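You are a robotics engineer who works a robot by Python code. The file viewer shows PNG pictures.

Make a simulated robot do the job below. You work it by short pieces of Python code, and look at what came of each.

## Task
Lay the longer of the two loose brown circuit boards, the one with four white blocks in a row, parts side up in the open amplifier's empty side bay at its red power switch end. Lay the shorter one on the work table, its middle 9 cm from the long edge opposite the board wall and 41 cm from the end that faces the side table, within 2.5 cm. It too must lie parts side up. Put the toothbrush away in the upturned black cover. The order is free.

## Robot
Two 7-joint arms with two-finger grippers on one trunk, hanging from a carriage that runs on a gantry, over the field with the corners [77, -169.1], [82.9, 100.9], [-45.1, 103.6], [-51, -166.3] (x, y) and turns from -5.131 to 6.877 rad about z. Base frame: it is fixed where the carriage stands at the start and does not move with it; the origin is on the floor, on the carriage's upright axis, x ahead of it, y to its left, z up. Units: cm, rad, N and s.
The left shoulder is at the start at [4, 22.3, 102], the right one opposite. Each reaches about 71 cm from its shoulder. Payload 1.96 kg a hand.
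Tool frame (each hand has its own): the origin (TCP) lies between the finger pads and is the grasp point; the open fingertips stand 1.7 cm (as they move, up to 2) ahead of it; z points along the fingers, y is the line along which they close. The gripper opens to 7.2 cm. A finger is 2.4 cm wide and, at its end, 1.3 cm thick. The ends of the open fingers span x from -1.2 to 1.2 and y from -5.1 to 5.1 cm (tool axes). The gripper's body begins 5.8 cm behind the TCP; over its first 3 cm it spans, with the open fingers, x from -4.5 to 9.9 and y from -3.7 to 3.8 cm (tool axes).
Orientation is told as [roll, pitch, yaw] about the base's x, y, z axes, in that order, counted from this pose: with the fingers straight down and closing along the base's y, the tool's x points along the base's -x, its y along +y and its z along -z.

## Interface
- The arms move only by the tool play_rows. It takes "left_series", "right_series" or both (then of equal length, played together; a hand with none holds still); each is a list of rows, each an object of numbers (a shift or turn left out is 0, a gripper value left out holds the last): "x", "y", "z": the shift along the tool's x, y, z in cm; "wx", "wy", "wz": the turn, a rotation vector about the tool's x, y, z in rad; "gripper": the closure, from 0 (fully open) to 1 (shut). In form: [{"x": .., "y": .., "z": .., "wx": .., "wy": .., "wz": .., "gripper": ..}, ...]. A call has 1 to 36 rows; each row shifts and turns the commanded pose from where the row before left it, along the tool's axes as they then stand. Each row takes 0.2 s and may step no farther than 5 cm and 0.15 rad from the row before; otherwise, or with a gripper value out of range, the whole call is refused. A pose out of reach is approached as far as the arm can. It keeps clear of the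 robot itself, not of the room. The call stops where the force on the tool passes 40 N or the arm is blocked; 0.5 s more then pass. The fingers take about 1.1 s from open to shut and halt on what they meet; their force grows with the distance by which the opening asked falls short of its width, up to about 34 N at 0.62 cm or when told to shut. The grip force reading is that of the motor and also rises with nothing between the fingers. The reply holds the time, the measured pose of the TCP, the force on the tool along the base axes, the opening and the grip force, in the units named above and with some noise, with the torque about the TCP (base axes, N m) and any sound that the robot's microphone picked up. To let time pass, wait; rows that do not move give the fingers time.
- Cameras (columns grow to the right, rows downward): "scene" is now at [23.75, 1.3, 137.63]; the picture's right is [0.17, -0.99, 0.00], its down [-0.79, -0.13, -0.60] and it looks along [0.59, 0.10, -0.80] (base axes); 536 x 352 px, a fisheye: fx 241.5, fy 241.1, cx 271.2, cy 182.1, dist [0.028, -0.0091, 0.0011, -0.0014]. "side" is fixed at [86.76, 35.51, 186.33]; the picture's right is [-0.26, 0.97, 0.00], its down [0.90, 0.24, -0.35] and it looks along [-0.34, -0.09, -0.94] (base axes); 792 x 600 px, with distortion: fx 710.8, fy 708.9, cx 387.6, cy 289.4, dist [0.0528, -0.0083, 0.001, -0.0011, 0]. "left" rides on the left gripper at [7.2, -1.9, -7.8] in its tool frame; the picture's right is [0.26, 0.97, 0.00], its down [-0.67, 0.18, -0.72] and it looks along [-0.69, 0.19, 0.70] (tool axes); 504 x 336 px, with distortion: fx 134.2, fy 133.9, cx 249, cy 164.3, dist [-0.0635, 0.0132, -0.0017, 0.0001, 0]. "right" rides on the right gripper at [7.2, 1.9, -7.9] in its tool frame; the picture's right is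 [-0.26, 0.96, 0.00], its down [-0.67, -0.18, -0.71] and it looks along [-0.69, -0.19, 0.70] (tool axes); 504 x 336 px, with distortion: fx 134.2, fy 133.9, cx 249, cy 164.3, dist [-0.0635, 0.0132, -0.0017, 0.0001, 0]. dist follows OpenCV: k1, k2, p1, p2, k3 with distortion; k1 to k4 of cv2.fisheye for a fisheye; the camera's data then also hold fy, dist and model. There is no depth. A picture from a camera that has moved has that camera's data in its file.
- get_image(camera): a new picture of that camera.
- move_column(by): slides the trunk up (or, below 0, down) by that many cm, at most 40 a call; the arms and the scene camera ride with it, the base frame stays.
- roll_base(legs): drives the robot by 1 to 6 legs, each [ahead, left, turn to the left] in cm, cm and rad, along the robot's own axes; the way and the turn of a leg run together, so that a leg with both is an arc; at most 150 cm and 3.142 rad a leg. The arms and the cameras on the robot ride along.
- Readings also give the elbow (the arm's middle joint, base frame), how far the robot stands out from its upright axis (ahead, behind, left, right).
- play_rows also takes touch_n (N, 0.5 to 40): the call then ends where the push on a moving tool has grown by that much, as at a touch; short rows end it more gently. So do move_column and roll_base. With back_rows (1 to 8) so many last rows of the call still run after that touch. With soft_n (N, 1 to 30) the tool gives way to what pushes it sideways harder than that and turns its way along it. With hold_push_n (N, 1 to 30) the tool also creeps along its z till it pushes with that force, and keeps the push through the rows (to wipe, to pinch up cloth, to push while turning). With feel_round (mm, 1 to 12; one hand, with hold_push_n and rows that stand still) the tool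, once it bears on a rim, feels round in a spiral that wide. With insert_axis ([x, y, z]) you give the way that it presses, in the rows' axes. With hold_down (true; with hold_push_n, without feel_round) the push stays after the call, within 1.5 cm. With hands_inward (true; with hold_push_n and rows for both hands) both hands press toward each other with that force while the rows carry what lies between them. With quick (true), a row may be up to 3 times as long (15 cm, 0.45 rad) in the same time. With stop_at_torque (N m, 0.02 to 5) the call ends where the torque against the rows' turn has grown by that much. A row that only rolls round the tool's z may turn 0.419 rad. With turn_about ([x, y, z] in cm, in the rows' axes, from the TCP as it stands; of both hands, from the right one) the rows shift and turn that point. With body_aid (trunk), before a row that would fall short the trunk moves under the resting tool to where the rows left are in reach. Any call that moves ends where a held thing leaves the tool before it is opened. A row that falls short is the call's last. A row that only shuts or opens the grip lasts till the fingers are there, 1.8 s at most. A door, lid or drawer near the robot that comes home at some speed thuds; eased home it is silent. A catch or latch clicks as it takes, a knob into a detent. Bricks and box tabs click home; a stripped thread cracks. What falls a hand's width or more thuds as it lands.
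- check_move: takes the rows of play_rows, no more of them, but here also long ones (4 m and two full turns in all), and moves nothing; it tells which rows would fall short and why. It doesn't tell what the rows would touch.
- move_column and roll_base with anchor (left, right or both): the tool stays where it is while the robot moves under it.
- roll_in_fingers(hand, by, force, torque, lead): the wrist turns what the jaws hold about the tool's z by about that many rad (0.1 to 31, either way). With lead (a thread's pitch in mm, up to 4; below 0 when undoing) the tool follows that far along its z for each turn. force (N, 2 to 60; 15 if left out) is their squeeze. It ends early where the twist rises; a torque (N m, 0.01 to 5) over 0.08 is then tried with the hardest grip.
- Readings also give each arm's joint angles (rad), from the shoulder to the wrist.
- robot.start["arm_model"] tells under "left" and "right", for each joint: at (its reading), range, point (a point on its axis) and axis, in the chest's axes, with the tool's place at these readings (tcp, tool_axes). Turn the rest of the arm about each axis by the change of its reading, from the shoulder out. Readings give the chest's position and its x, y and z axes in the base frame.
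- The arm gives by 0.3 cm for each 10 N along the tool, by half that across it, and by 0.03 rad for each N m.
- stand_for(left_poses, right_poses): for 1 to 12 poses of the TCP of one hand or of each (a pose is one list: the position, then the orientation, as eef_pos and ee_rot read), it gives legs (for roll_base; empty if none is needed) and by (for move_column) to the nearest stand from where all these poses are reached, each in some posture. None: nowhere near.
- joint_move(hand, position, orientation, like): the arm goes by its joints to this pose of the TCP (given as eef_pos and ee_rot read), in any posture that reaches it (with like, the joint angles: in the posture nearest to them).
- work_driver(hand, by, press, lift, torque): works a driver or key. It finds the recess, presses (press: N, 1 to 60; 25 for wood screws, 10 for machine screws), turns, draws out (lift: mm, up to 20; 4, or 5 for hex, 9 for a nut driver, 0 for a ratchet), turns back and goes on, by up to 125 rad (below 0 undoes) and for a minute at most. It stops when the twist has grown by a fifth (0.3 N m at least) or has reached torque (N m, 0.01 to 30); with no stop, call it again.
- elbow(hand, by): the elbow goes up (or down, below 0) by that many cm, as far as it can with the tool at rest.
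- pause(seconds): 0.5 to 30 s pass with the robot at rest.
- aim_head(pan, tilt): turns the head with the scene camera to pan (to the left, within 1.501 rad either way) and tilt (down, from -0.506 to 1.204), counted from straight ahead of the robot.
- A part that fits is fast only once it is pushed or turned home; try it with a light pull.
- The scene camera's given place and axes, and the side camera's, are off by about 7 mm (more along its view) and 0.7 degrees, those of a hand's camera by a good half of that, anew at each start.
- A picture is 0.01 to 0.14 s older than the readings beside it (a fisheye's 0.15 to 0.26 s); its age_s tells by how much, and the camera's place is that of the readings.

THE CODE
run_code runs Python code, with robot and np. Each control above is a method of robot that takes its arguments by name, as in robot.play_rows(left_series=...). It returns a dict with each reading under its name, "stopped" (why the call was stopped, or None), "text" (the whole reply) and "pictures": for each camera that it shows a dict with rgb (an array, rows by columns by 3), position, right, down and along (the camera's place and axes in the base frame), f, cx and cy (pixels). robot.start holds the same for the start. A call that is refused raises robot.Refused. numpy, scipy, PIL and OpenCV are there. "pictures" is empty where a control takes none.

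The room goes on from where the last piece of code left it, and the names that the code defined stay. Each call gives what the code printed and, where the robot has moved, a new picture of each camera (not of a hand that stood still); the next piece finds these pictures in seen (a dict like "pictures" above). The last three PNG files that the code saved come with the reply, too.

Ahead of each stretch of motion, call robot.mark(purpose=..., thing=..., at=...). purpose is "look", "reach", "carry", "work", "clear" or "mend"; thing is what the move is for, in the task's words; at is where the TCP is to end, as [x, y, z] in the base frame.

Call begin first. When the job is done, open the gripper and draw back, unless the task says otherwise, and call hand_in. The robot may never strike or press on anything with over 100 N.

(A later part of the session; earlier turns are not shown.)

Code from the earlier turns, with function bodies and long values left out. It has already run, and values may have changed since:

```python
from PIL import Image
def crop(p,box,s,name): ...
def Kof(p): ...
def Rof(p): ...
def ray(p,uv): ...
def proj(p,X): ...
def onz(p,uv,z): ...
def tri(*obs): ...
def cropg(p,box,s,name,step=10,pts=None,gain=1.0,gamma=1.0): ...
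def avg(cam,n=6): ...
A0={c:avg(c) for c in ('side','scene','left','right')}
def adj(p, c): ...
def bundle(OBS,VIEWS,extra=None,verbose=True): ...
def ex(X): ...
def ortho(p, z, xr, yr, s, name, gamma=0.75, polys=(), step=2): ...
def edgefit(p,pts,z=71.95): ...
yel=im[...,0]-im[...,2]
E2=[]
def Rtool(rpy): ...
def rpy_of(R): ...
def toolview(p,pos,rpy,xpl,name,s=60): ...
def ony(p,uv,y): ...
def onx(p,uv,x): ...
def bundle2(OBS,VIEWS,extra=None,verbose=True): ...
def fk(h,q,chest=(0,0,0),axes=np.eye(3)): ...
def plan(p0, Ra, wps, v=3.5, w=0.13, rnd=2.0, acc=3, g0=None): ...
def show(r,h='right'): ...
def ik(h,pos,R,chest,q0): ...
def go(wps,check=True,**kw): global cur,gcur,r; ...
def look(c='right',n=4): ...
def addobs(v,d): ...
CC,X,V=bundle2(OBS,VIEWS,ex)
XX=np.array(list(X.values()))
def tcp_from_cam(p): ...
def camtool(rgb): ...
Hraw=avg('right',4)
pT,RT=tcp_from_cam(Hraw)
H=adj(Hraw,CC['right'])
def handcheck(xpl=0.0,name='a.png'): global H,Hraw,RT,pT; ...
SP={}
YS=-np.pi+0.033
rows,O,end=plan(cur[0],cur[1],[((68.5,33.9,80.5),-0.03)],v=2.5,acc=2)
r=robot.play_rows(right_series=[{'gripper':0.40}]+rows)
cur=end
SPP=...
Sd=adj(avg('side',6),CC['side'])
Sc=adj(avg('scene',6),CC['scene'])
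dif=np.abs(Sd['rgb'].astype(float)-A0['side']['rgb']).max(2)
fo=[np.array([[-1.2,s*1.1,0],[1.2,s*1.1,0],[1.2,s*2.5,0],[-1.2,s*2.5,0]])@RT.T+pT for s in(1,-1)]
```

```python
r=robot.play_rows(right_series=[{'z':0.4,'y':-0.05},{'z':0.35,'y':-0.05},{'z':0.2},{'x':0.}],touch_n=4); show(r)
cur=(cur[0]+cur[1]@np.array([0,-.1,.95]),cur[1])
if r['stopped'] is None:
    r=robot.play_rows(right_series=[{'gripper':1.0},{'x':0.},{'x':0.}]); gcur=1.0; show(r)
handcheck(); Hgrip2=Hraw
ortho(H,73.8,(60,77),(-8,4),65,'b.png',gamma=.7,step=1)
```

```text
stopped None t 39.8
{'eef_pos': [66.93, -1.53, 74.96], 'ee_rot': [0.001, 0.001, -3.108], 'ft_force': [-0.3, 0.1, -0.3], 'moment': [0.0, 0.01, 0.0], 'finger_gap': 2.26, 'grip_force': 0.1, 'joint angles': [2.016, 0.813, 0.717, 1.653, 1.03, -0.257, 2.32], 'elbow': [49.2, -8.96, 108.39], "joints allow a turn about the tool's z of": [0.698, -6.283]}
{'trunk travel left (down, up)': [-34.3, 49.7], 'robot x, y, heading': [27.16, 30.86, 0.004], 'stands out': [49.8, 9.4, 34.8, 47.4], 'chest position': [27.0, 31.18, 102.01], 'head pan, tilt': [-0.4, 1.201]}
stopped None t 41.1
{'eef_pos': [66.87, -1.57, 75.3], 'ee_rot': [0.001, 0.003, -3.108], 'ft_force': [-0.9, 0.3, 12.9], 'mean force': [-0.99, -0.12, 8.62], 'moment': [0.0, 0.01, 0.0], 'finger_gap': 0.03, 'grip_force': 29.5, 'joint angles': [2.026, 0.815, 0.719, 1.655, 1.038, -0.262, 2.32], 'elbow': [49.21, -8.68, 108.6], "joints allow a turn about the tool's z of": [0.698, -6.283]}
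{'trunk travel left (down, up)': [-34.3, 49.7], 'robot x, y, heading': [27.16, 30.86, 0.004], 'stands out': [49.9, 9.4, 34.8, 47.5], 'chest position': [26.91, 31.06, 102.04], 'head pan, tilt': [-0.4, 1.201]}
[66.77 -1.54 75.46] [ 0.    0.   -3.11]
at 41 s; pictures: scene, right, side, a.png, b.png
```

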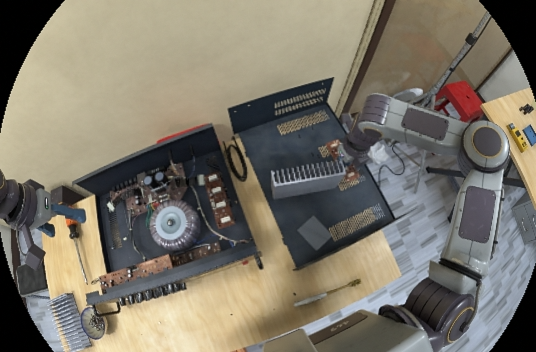

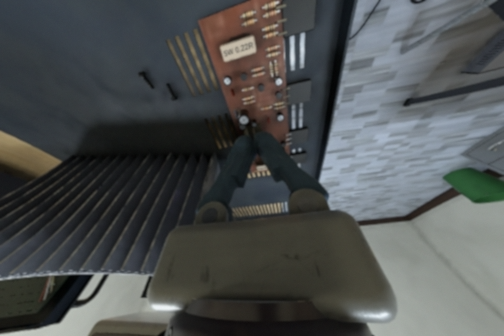

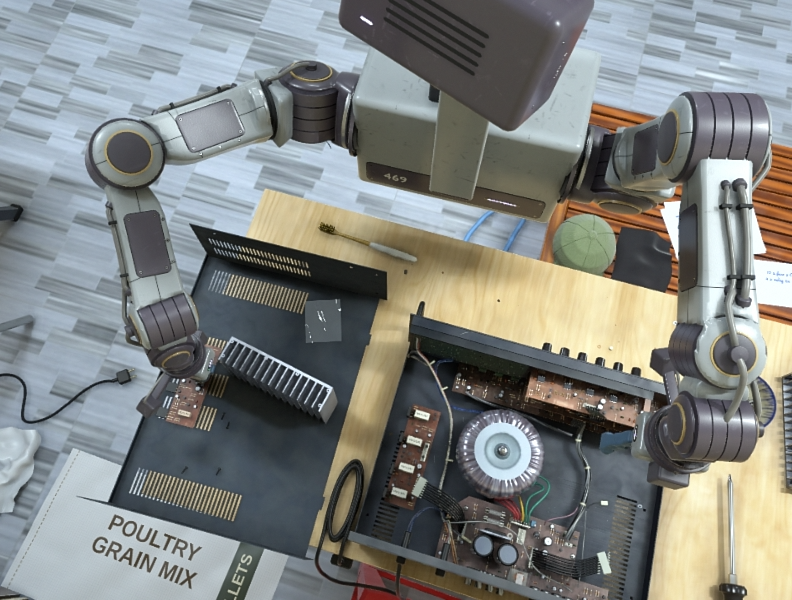

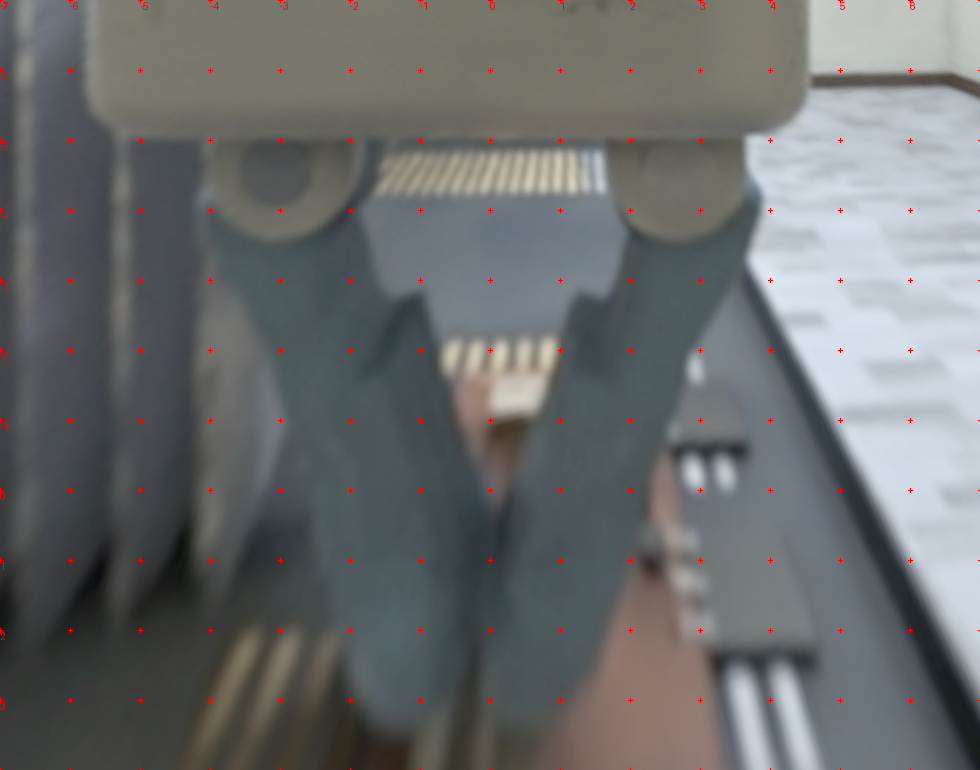

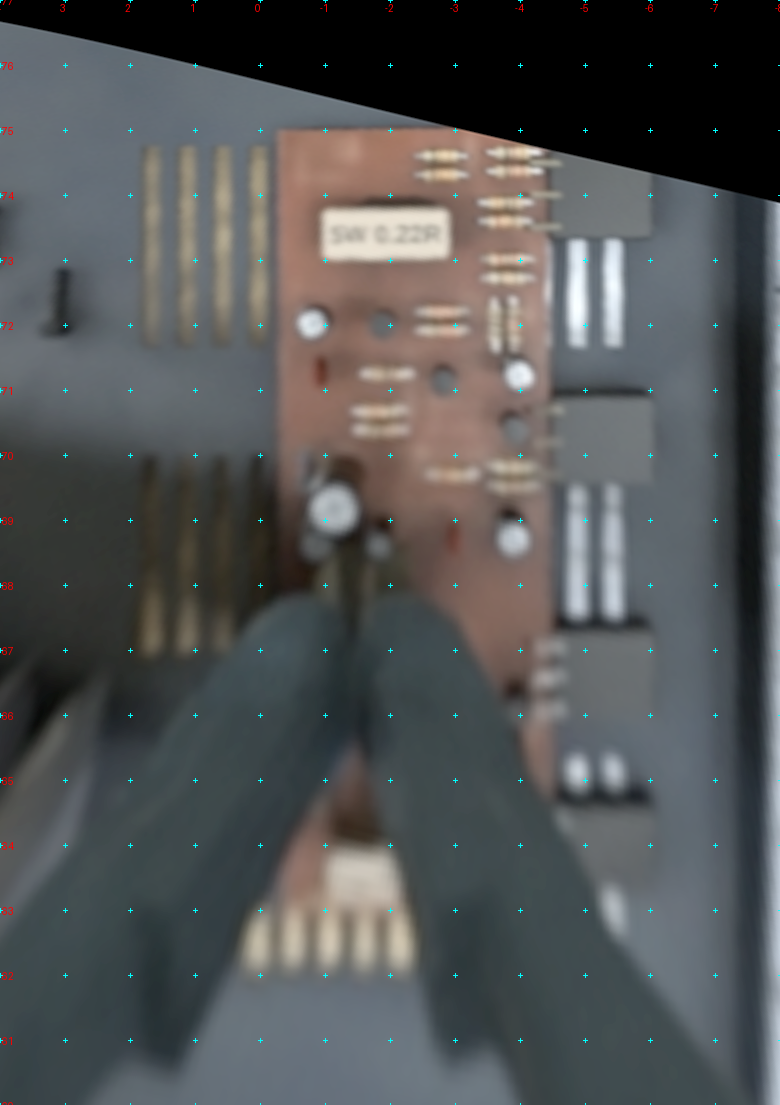

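```python
r=robot.pause(seconds=0.5); show(r)
Hraw=avg('right',12); pT,RT=tcp_from_cam(Hraw); H=adj(Hraw,CC['right']); print(pT)
cropg(H,(215,90,305,180),13,'a.png',5,gamma=.5,gain=1.3)
Sc=adj(avg('scene',8),CC['scene']); cropg(Sc,(325,140,375,190),20,'b.png',5,gamma=.6)
Sd=adj(avg('side',8),CC['side']); cropg(Sd,(170,340,240,410),14,'c.png',5,gamma=.6)
```

```text
stopped None t 41.6
{'eef_pos': [66.87, -1.57, 75.3], 'ee_rot': [0.001, 0.003, -3.108], 'ft_force': [-1.8, 0.2, 12.5], 'mean force': [-1.12, 0.34, 12.42], 'moment': [-0.01, 0.03, -0.02], 'finger_gap': 0.03, 'grip_force': 28.9, 'joint angles': [2.026, 0.815, 0.719, 1.655, 1.038, -0.262, 2.32], 'elbow': [49.21, -8.68, 108.6]}
{'trunk travel left (down, up)': [-34.3, 49.7], 'robot x, y, heading': [27.16, 30.86, 0.004], 'stands out': [49.9, 9.4, 34.8, 47.5], 'chest position': [26.91, 31.06, 102.04], 'head pan, tilt': [-0.4, 1.201]}
[66.78 -1.54 75.46]
at 42 s; pictures: scene, side, a.png, b.png, c.png
```

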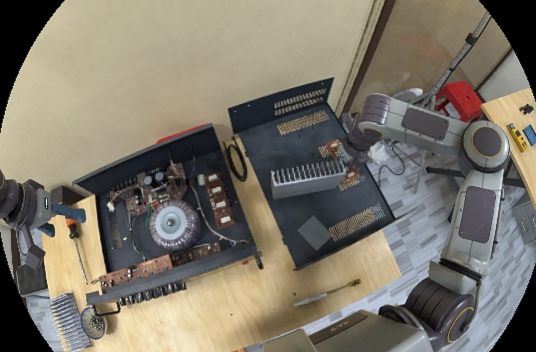

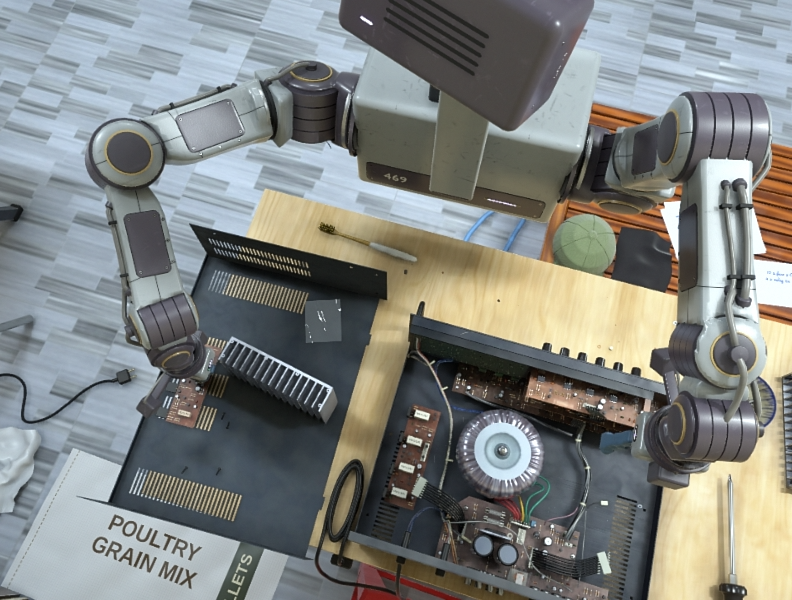

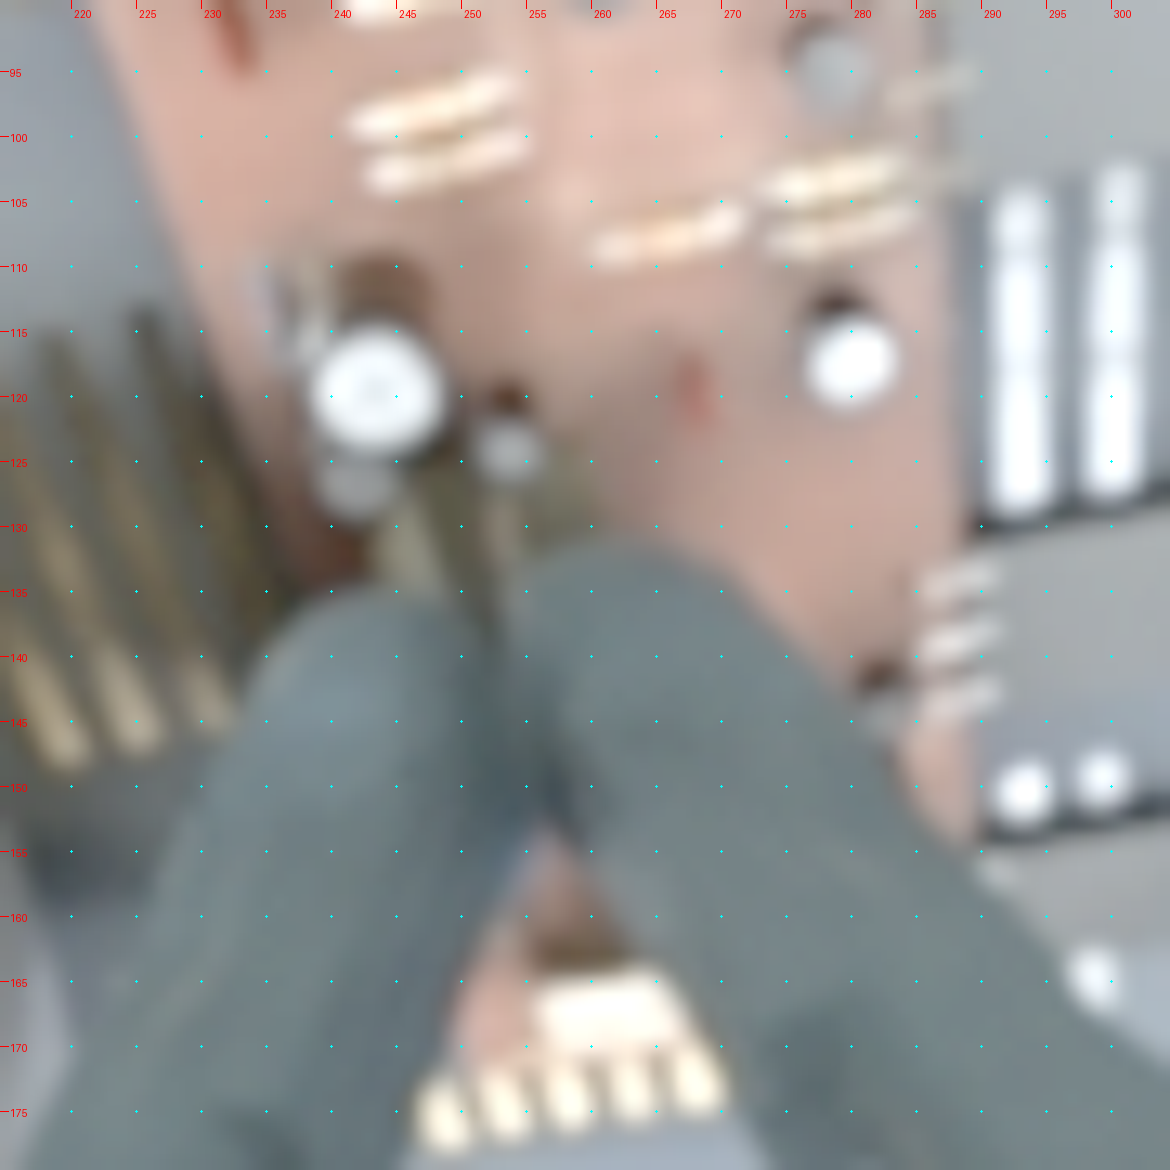

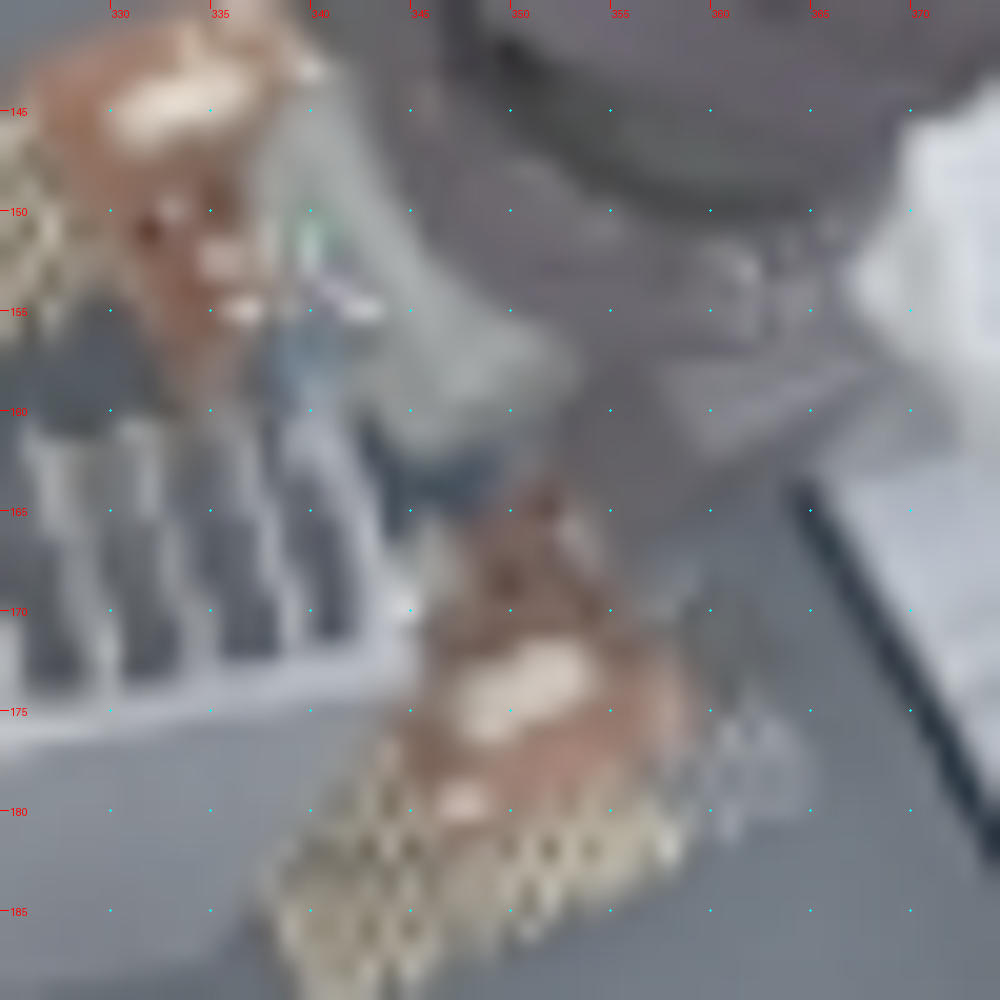

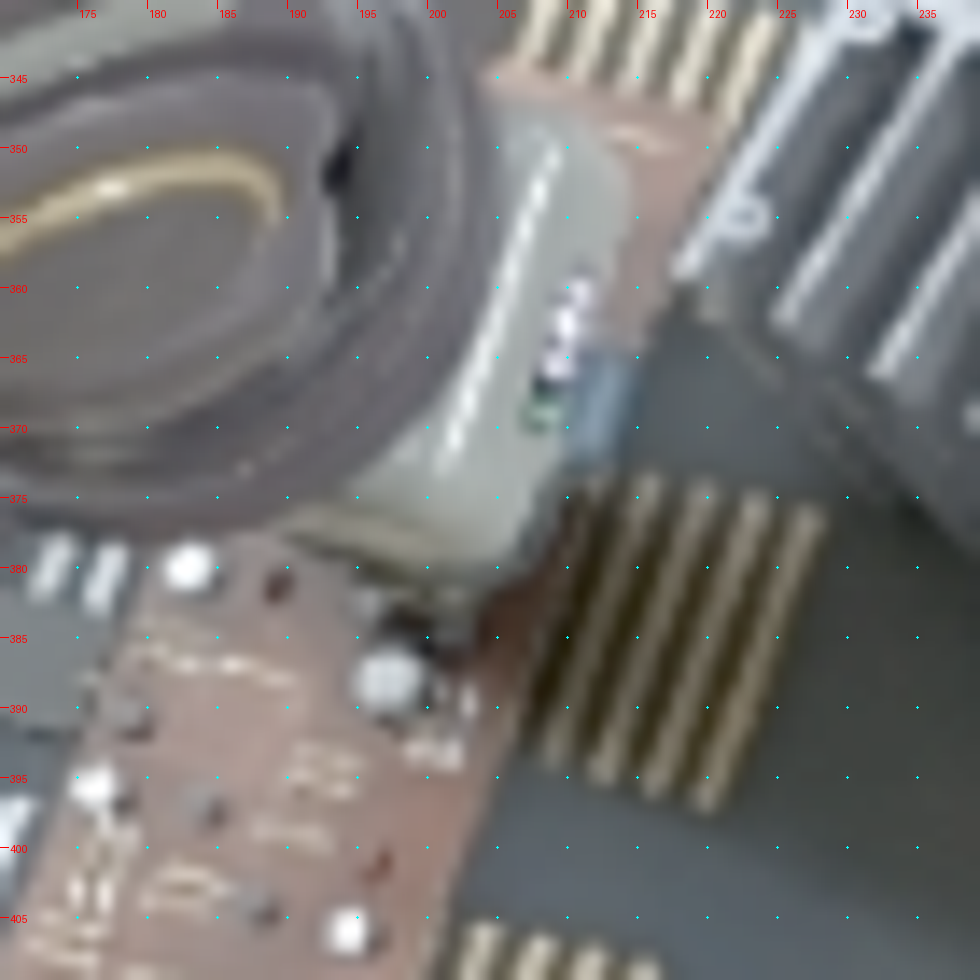

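```python
robot.mark(purpose='mend',thing='shorter circuit board',at=[69.35,-1.15,74.8])
p1=cur[0]+[0,0,.55]
rows,O,end=plan(p1,cur[1],[(p1+[2.52,0.39,0.0],YS)],v=1.0,acc=1)
r=robot.play_rows(right_series=[{'z':-0.55,'gripper':0.72},{'gripper':0.72},{'x':0.}]+rows+[{'x':0.}]*2); gcur=.72; cur=end; show(r)
handcheck()
fo=[np.array([[-1.2,s*1.0,0],[1.2,s*1.0,0],[1.2,s*2.4,0],[-1.2,s*2.4,0]])@RT.T+pT for s in(1,-1)]
ortho(H,73.8,(60,77),(-8,4),65,'b.png',gamma=.6,step=1,polys=fo)
cropg(H,(215,90,305,180),11,'c.png',5,gamma=.55)
```

```text
stopped None t 43.5
{'eef_pos': [69.35, -1.15, 75.55], 'ee_rot': [-0.001, -0.004, -3.108], 'ft_force': [-1.8, -0.8, 2.7], 'mean force': [-0.58, -0.73, 2.99], 'moment': [-0.04, -0.03, -0.03], 'finger_gap': 2.0, 'grip_force': 0.1, 'joint angles': [1.984, 0.717, 0.726, 1.503, 1.031, -0.347, 2.288], 'elbow': [50.93, -6.89, 108.04], "joints allow a turn about the tool's z of": [0.873, -6.283]}
{'trunk travel left (down, up)': [-34.3, 49.7], 'robot x, y, heading': [27.16, 30.86, 0.004], 'stands out': [52.5, 9.4, 34.8, 45.5], 'chest position': [26.88, 31.12, 101.92], 'head pan, tilt': [-0.4, 1.201]}
[69.27 -1.21 75.63] [ 0.   -0.01 -3.11]
at 44 s; pictures: scene, right, side, a.png, b.png, c.png
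```

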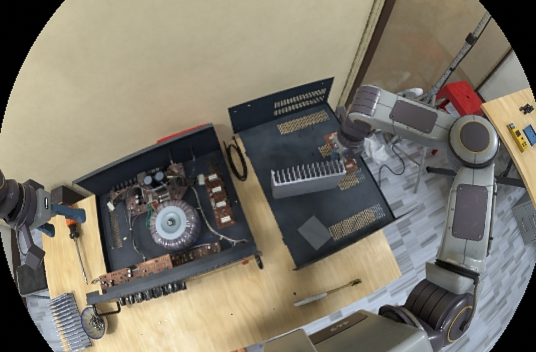

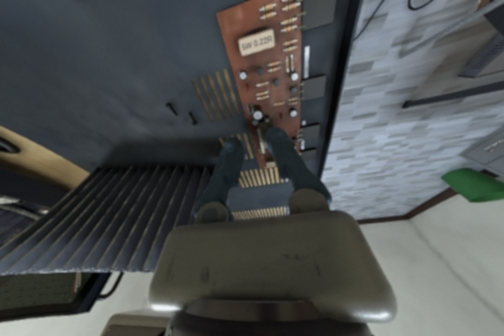

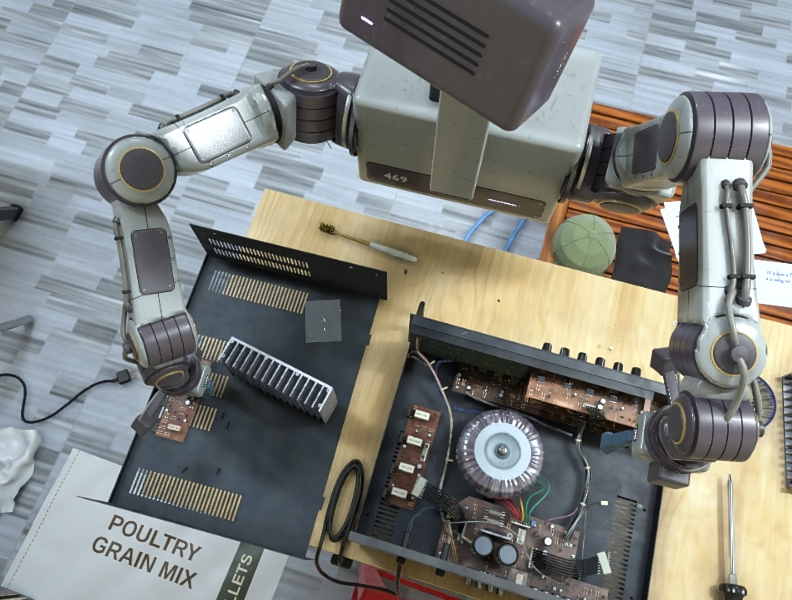

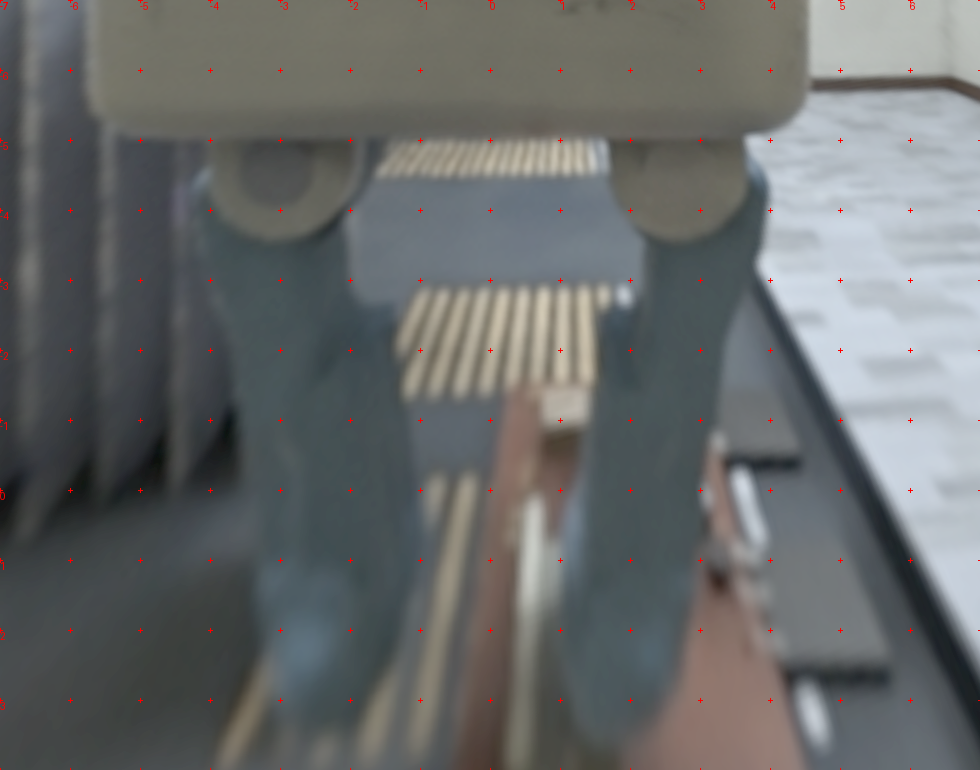

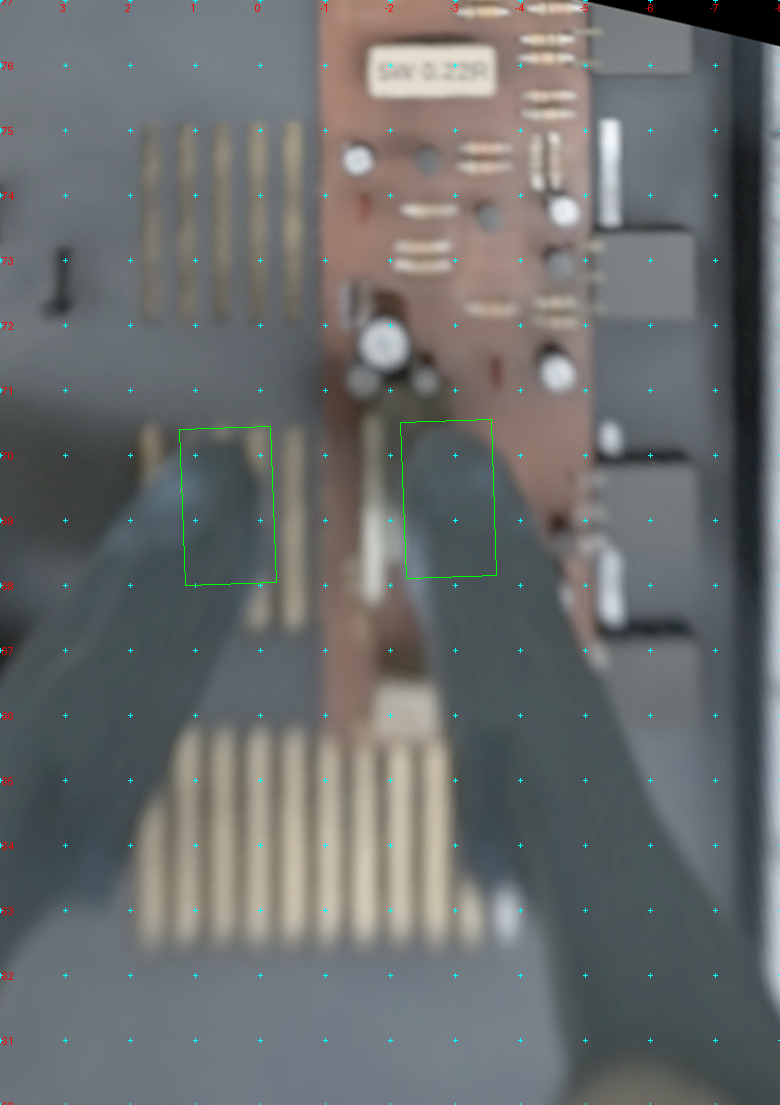

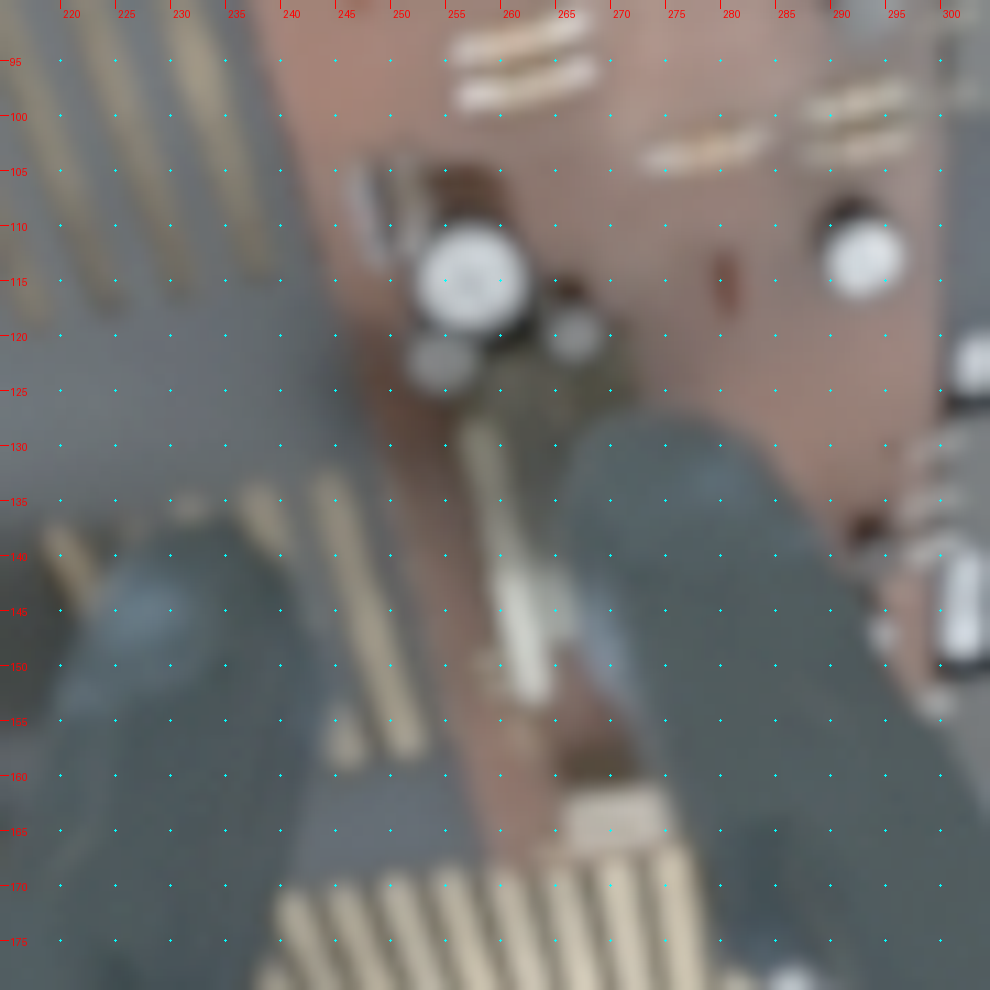

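```python
robot.mark(purpose='mend',thing='shorter circuit board',at=[69.3,-2.2,74.6])
p0=cur[0].copy()
go([(p0+[0,-0.03,.5],YS),(p0+[0.03,-1.0,.5],YS),(p0+[0.03,-1.02,-1.2],YS)],check=False,v=0.25,acc=0,rnd=.15,touch_n=5,tail=2)
handcheck()
fo=[np.array([[-1.2,s*1.0,0],[1.2,s*1.0,0],[1.2,s*2.4,0],[-1.2,s*2.4,0]])@RT.T+pT for s in(1,-1)]
ortho(H,73.8,(62,79),(-8,4),65,'b.png',gamma=.6,step=1,polys=fo)
```

```text
stopped None t 46.5
{'eef_pos': [69.3, -2.21, 74.52], 'ee_rot': [-0.001, -0.002, -3.108], 'ft_force': [-0.8, 0.6, 4.3], 'mean force': [-1.24, 0.09, 4.42], 'moment': [-0.08, 0.01, 0.02], 'finger_gap': 1.94, 'grip_force': 0.1, 'joint angles': [1.958, 0.731, 0.709, 1.477, 1.004, -0.34, 2.26], 'elbow': [50.8, -7.14, 107.91], "joints allow a turn about the tool's z of": [0.873, -6.283]}
{'trunk travel left (down, up)': [-34.3, 49.7], 'robot x, y, heading': [27.16, 30.87, 0.004], 'stands out': [52.5, 9.4, 34.8, 45.7], 'chest position': [26.89, 31.12, 101.93], 'head pan, tilt': [-0.4, 1.201]}
[69.31 -2.17 74.53] [ 0.   -0.   -3.11]
at 47 s; pictures: scene, right, side, a.png, b.png
```

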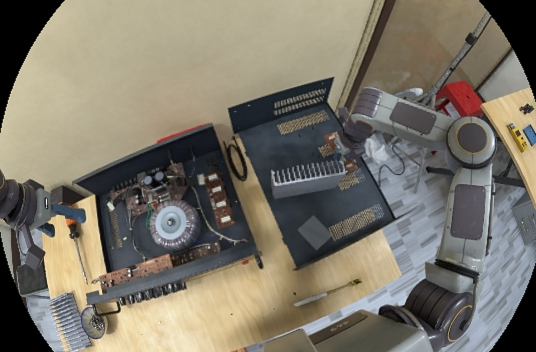

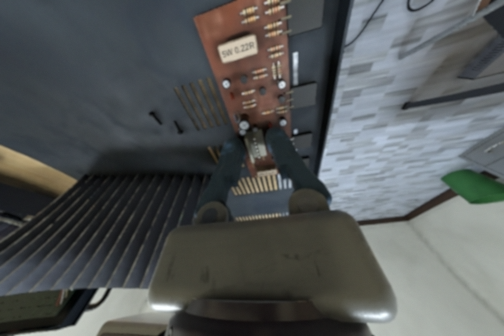

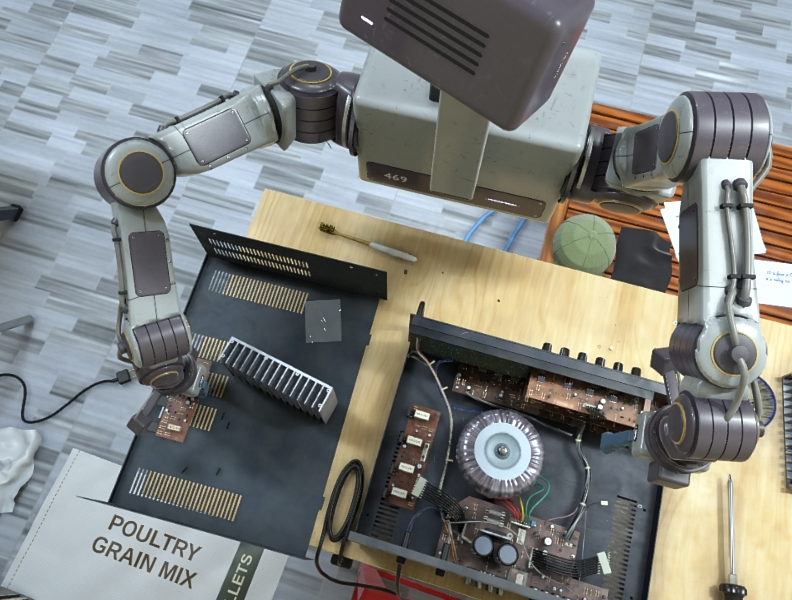

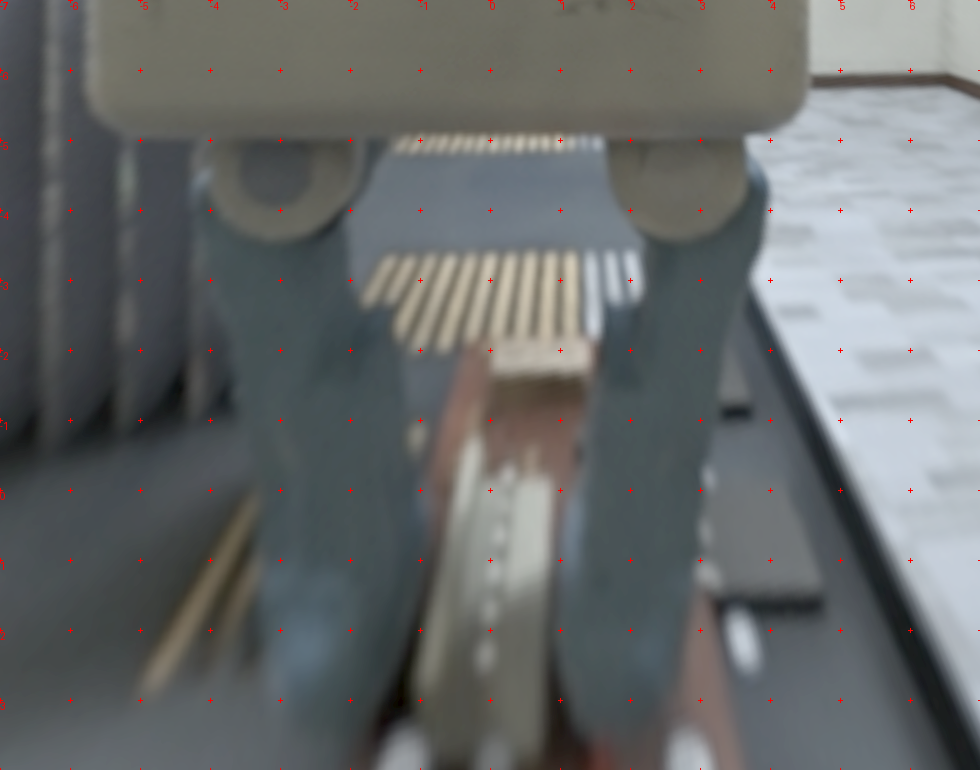

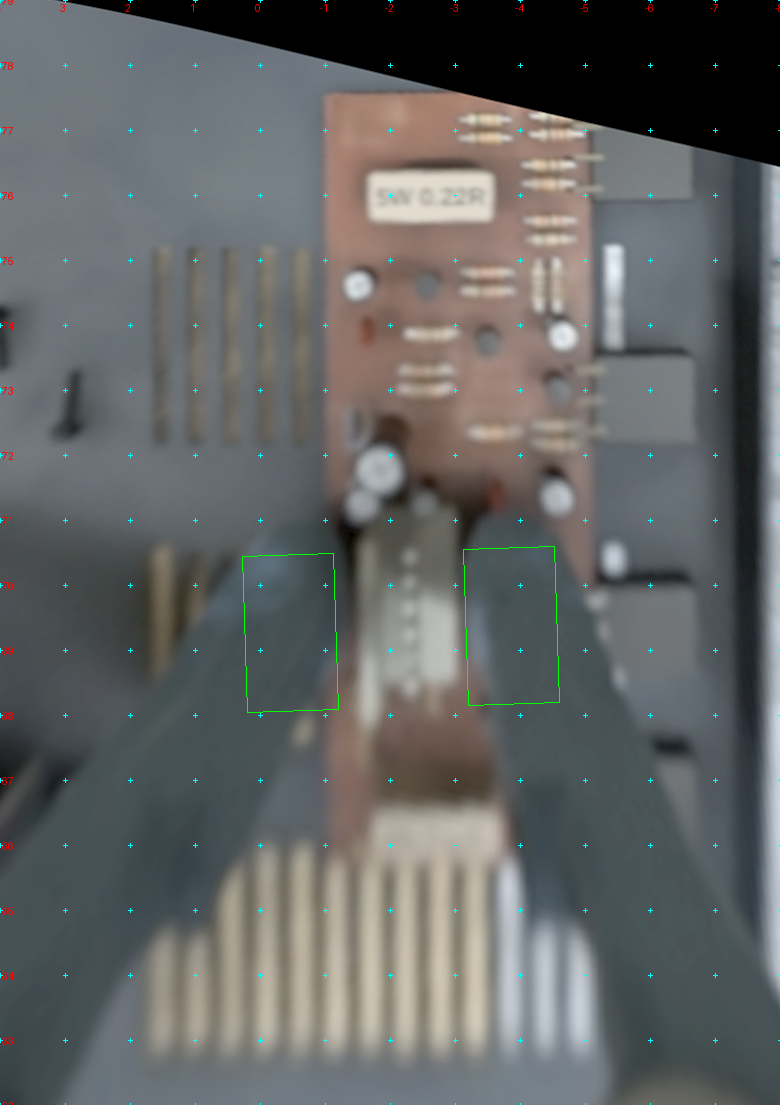

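```python
robot.mark(purpose='reach',thing='shorter circuit board',at=[69.3,-2.2,74.5])
r=robot.play_rows(right_series=[{'gripper':0.88},{'x':0.},{'x':0.}]); gcur=.88; show(r)
handcheck(); Hgrip2=Hraw
ortho(H,73.8,(62,79),(-8,4),65,'b.png',gamma=.6,step=1)
```

```text
stopped None t 47.9
{'eef_pos': [69.34, -2.26, 74.49], 'ee_rot': [0.001, -0.002, -3.108], 'ft_force': [0.3, -0.4, 3.4], 'mean force': [-0.34, -0.33, 3.65], 'moment': [0.03, 0.02, 0.04], 'finger_gap': 1.42, 'grip_force': 20.5, 'joint angles': [1.958, 0.731, 0.707, 1.477, 1.002, -0.339, 2.258], 'elbow': [51.08, -7.31, 107.88], "joints allow a turn about the tool's z of": [0.873, -6.283]}
{'trunk travel left (down, up)': [-34.3, 49.7], 'robot x, y, heading': [27.16, 30.86, 0.004], 'stands out': [52.5, 9.4, 34.8, 45.7], 'chest position': [26.93, 31.11, 101.92], 'head pan, tilt': [-0.4, 1.201]}
[69.34 -2.22 74.5 ] [ 0.   -0.   -3.11]
at 48 s; pictures: scene, right, side, a.png, b.png
```

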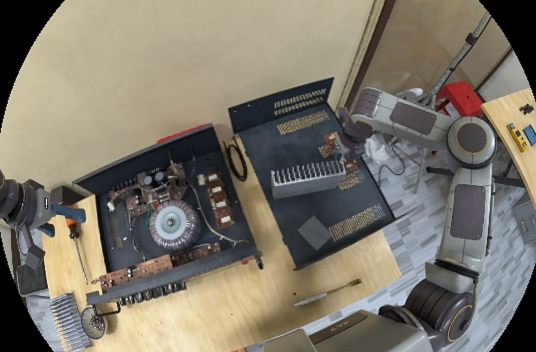

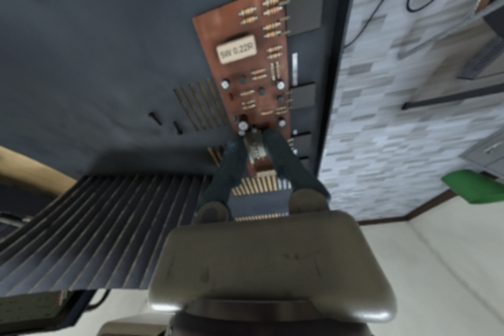

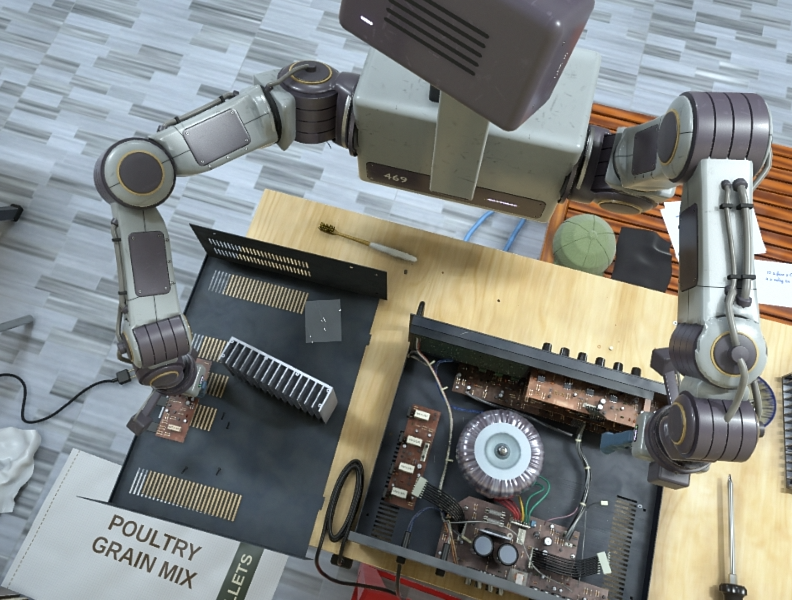

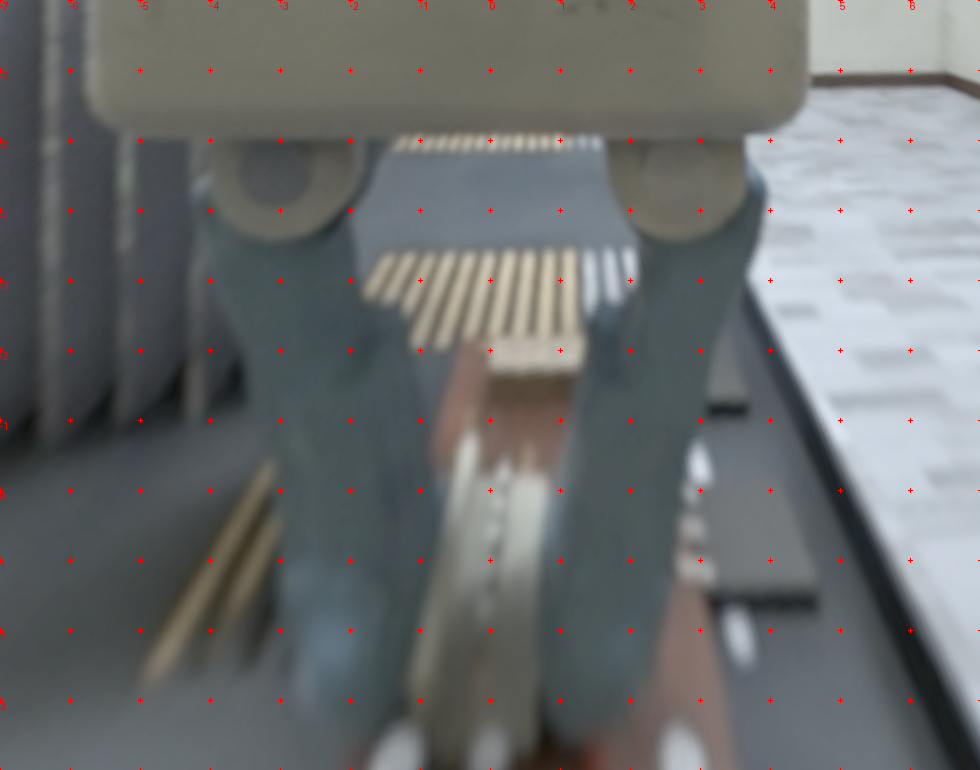

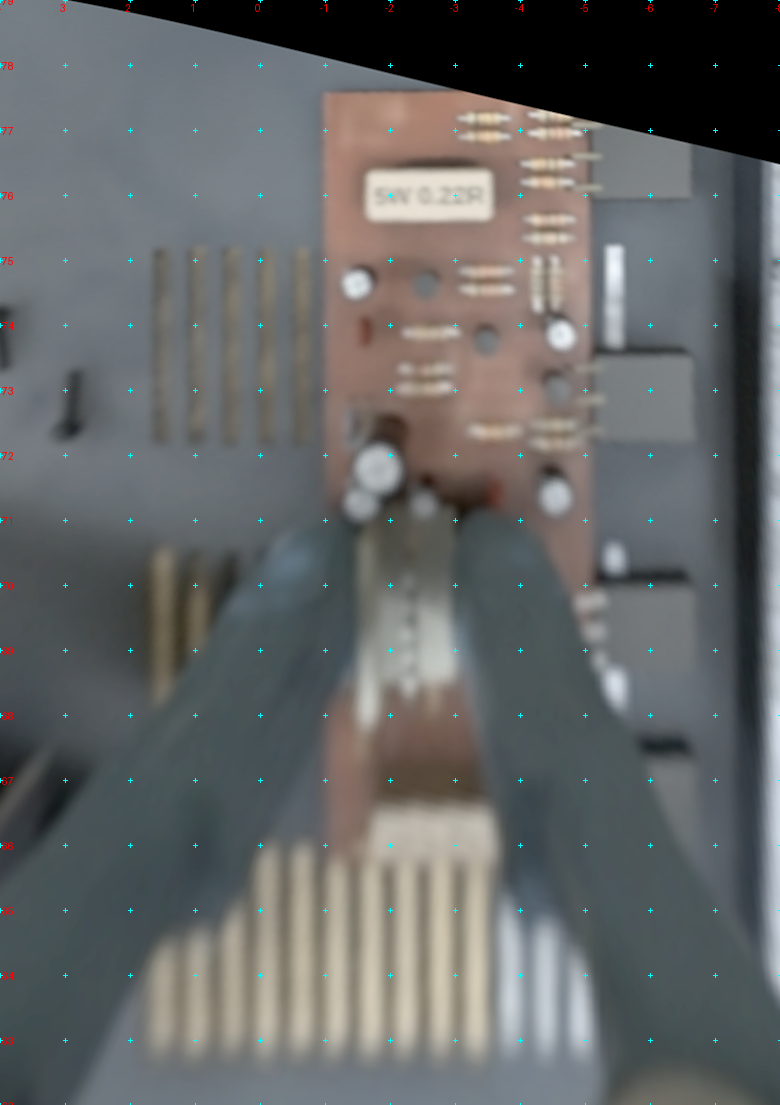

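```python
# table frame from the refined side camera
Epx=[]
for u in list(range(270,460,10))+list(range(480,540,10)):
    v0=int(188.3+(u-264.3)*0.256); col=yel[v0-8:v0+9,u]; th=(col[:3].mean()+col[-3:].mean())/2
    i=np.argmax(col>th); Epx.append((u,v0-8+i-1+(th-col[i-1])/(col[i]-col[i-1])))
Ew=edgefit(V['side'],Epx); k,b=np.polyfit(Ew[:,1],Ew[:,0],1)
eL=np.array([k,1])/np.hypot(k,1); eN=np.array([1,-k])/np.hypot(k,1)
E2w=edgefit(V['side'],E2)[:,:2]; TC=eN*np.mean(Ew[:,:2]@eN)+eL*np.mean(E2w@eL); TGT=TC+9*eN+41*eL; print(k,TC,TGT)
s3=(onz(H,(191.5,17),72.62)-pT)@RT; print('corner in tool',s3)
robot.mark(purpose='carry',thing='shorter circuit board',at=[39.8,36.2,74.3])
go([(cur[0]+[0,0,2.6],YS)],check=False,v=1.0,acc=2)
Hn=robot.get_image(camera='right')['pictures']['right']
df=np.abs(Hn['rgb'][30:130,225:280].astype(float)-Hgrip2['rgb'][30:130,225:280]).mean(); print('diff',df)
if r['stopped'] is None and r['right_finger_gap']>1.25 and df<12:
    go([((69.0,-2.0,89.5),YS+0.1)],check=False,v=3.0,acc=2)
    if r['stopped'] is None and r['right_finger_gap']>1.25:
        r=robot.roll_base(legs=[[-14,0,0]]); show(r); cur=(np.array(r['right_eef_pos']),Rtool(r['right_ee_rot']))
```

```text
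0.02119372904357777 [31.15 -2.97] [41.02 37.83]
corner in tool [ 8.46 -1.27  1.85]
stopped None t 49.5
{'eef_pos': [69.21, -2.1, 76.93], 'ee_rot': [0.001, -0.002, -3.108], 'ft_force': [-0.6, 0.0, -0.1], 'moment': [0.0, 0.01, 0.0], 'finger_gap': 1.42, 'grip_force': 20.3, 'joint angles': [2.026, 0.74, 0.709, 1.501, 1.054, -0.368, 2.253], 'elbow': [50.46, -7.43, 108.88], "joints allow a turn about the tool's z of": [0.873, -6.283]}
{'trunk travel left (down, up)': [-34.3, 49.7], 'robot x, y, heading': [27.16, 30.86, 0.004], 'stands out': [52.4, 9.4, 34.8, 45.9], 'chest position': [26.89, 31.14, 101.92], 'head pan, tilt': [-0.4, 1.201]}
diff 1.8304242424242425
stopped None t 51.1
{'eef_pos': [69.06, -2.06, 89.49], 'ee_rot': [-0.006, 0.003, -3.007], 'ft_force': [0.4, 0.3, 0.4], 'moment': [0.01, 0.02, 0.01], 'finger_gap': 1.42, 'grip_force': 20.2, 'joint angles': [2.407, 0.648, 0.579, 1.525, 1.197, -0.654, 2.115], 'elbow': [47.2, -5.92, 116.41], "joints allow a turn about the tool's z of": [0.873, -6.283]}
{'trunk travel left (down, up)': [-34.3, 49.7], 'robot x, y, heading': [27.16, 30.86, 0.004], 'stands out': [52.1, 9.4, 34.8, 44.1], 'chest position': [26.89, 31.14, 101.87], 'head pan, tilt': [-0.4, 1.201]}
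stopped None t 52.7
{'eef_pos': [54.92, -1.99, 89.32], 'ee_rot': [-0.004, 0.0, -3.001], 'ft_force': [-0.4, 0.5, -0.5], 'moment': [0.0, 0.0, 0.02], 'finger_gap': 1.42, 'grip_force': 20.1, 'joint angles': [2.405, 0.649, 0.579, 1.525, 1.197, -0.651, 2.115], 'elbow': [33.31, -5.47, 116.38]}
{'trunk travel left (down, up)': [-34.3, 49.7], 'robot x, y, heading': [12.72, 30.97, 0.011], 'stands out': [52.1, 9.4, 34.8, 44.2], 'chest position': [12.8, 31.02, 101.85], 'head pan, tilt': [-0.4, 1.201]}
at 53 s; pictures: scene, right, left, side
```

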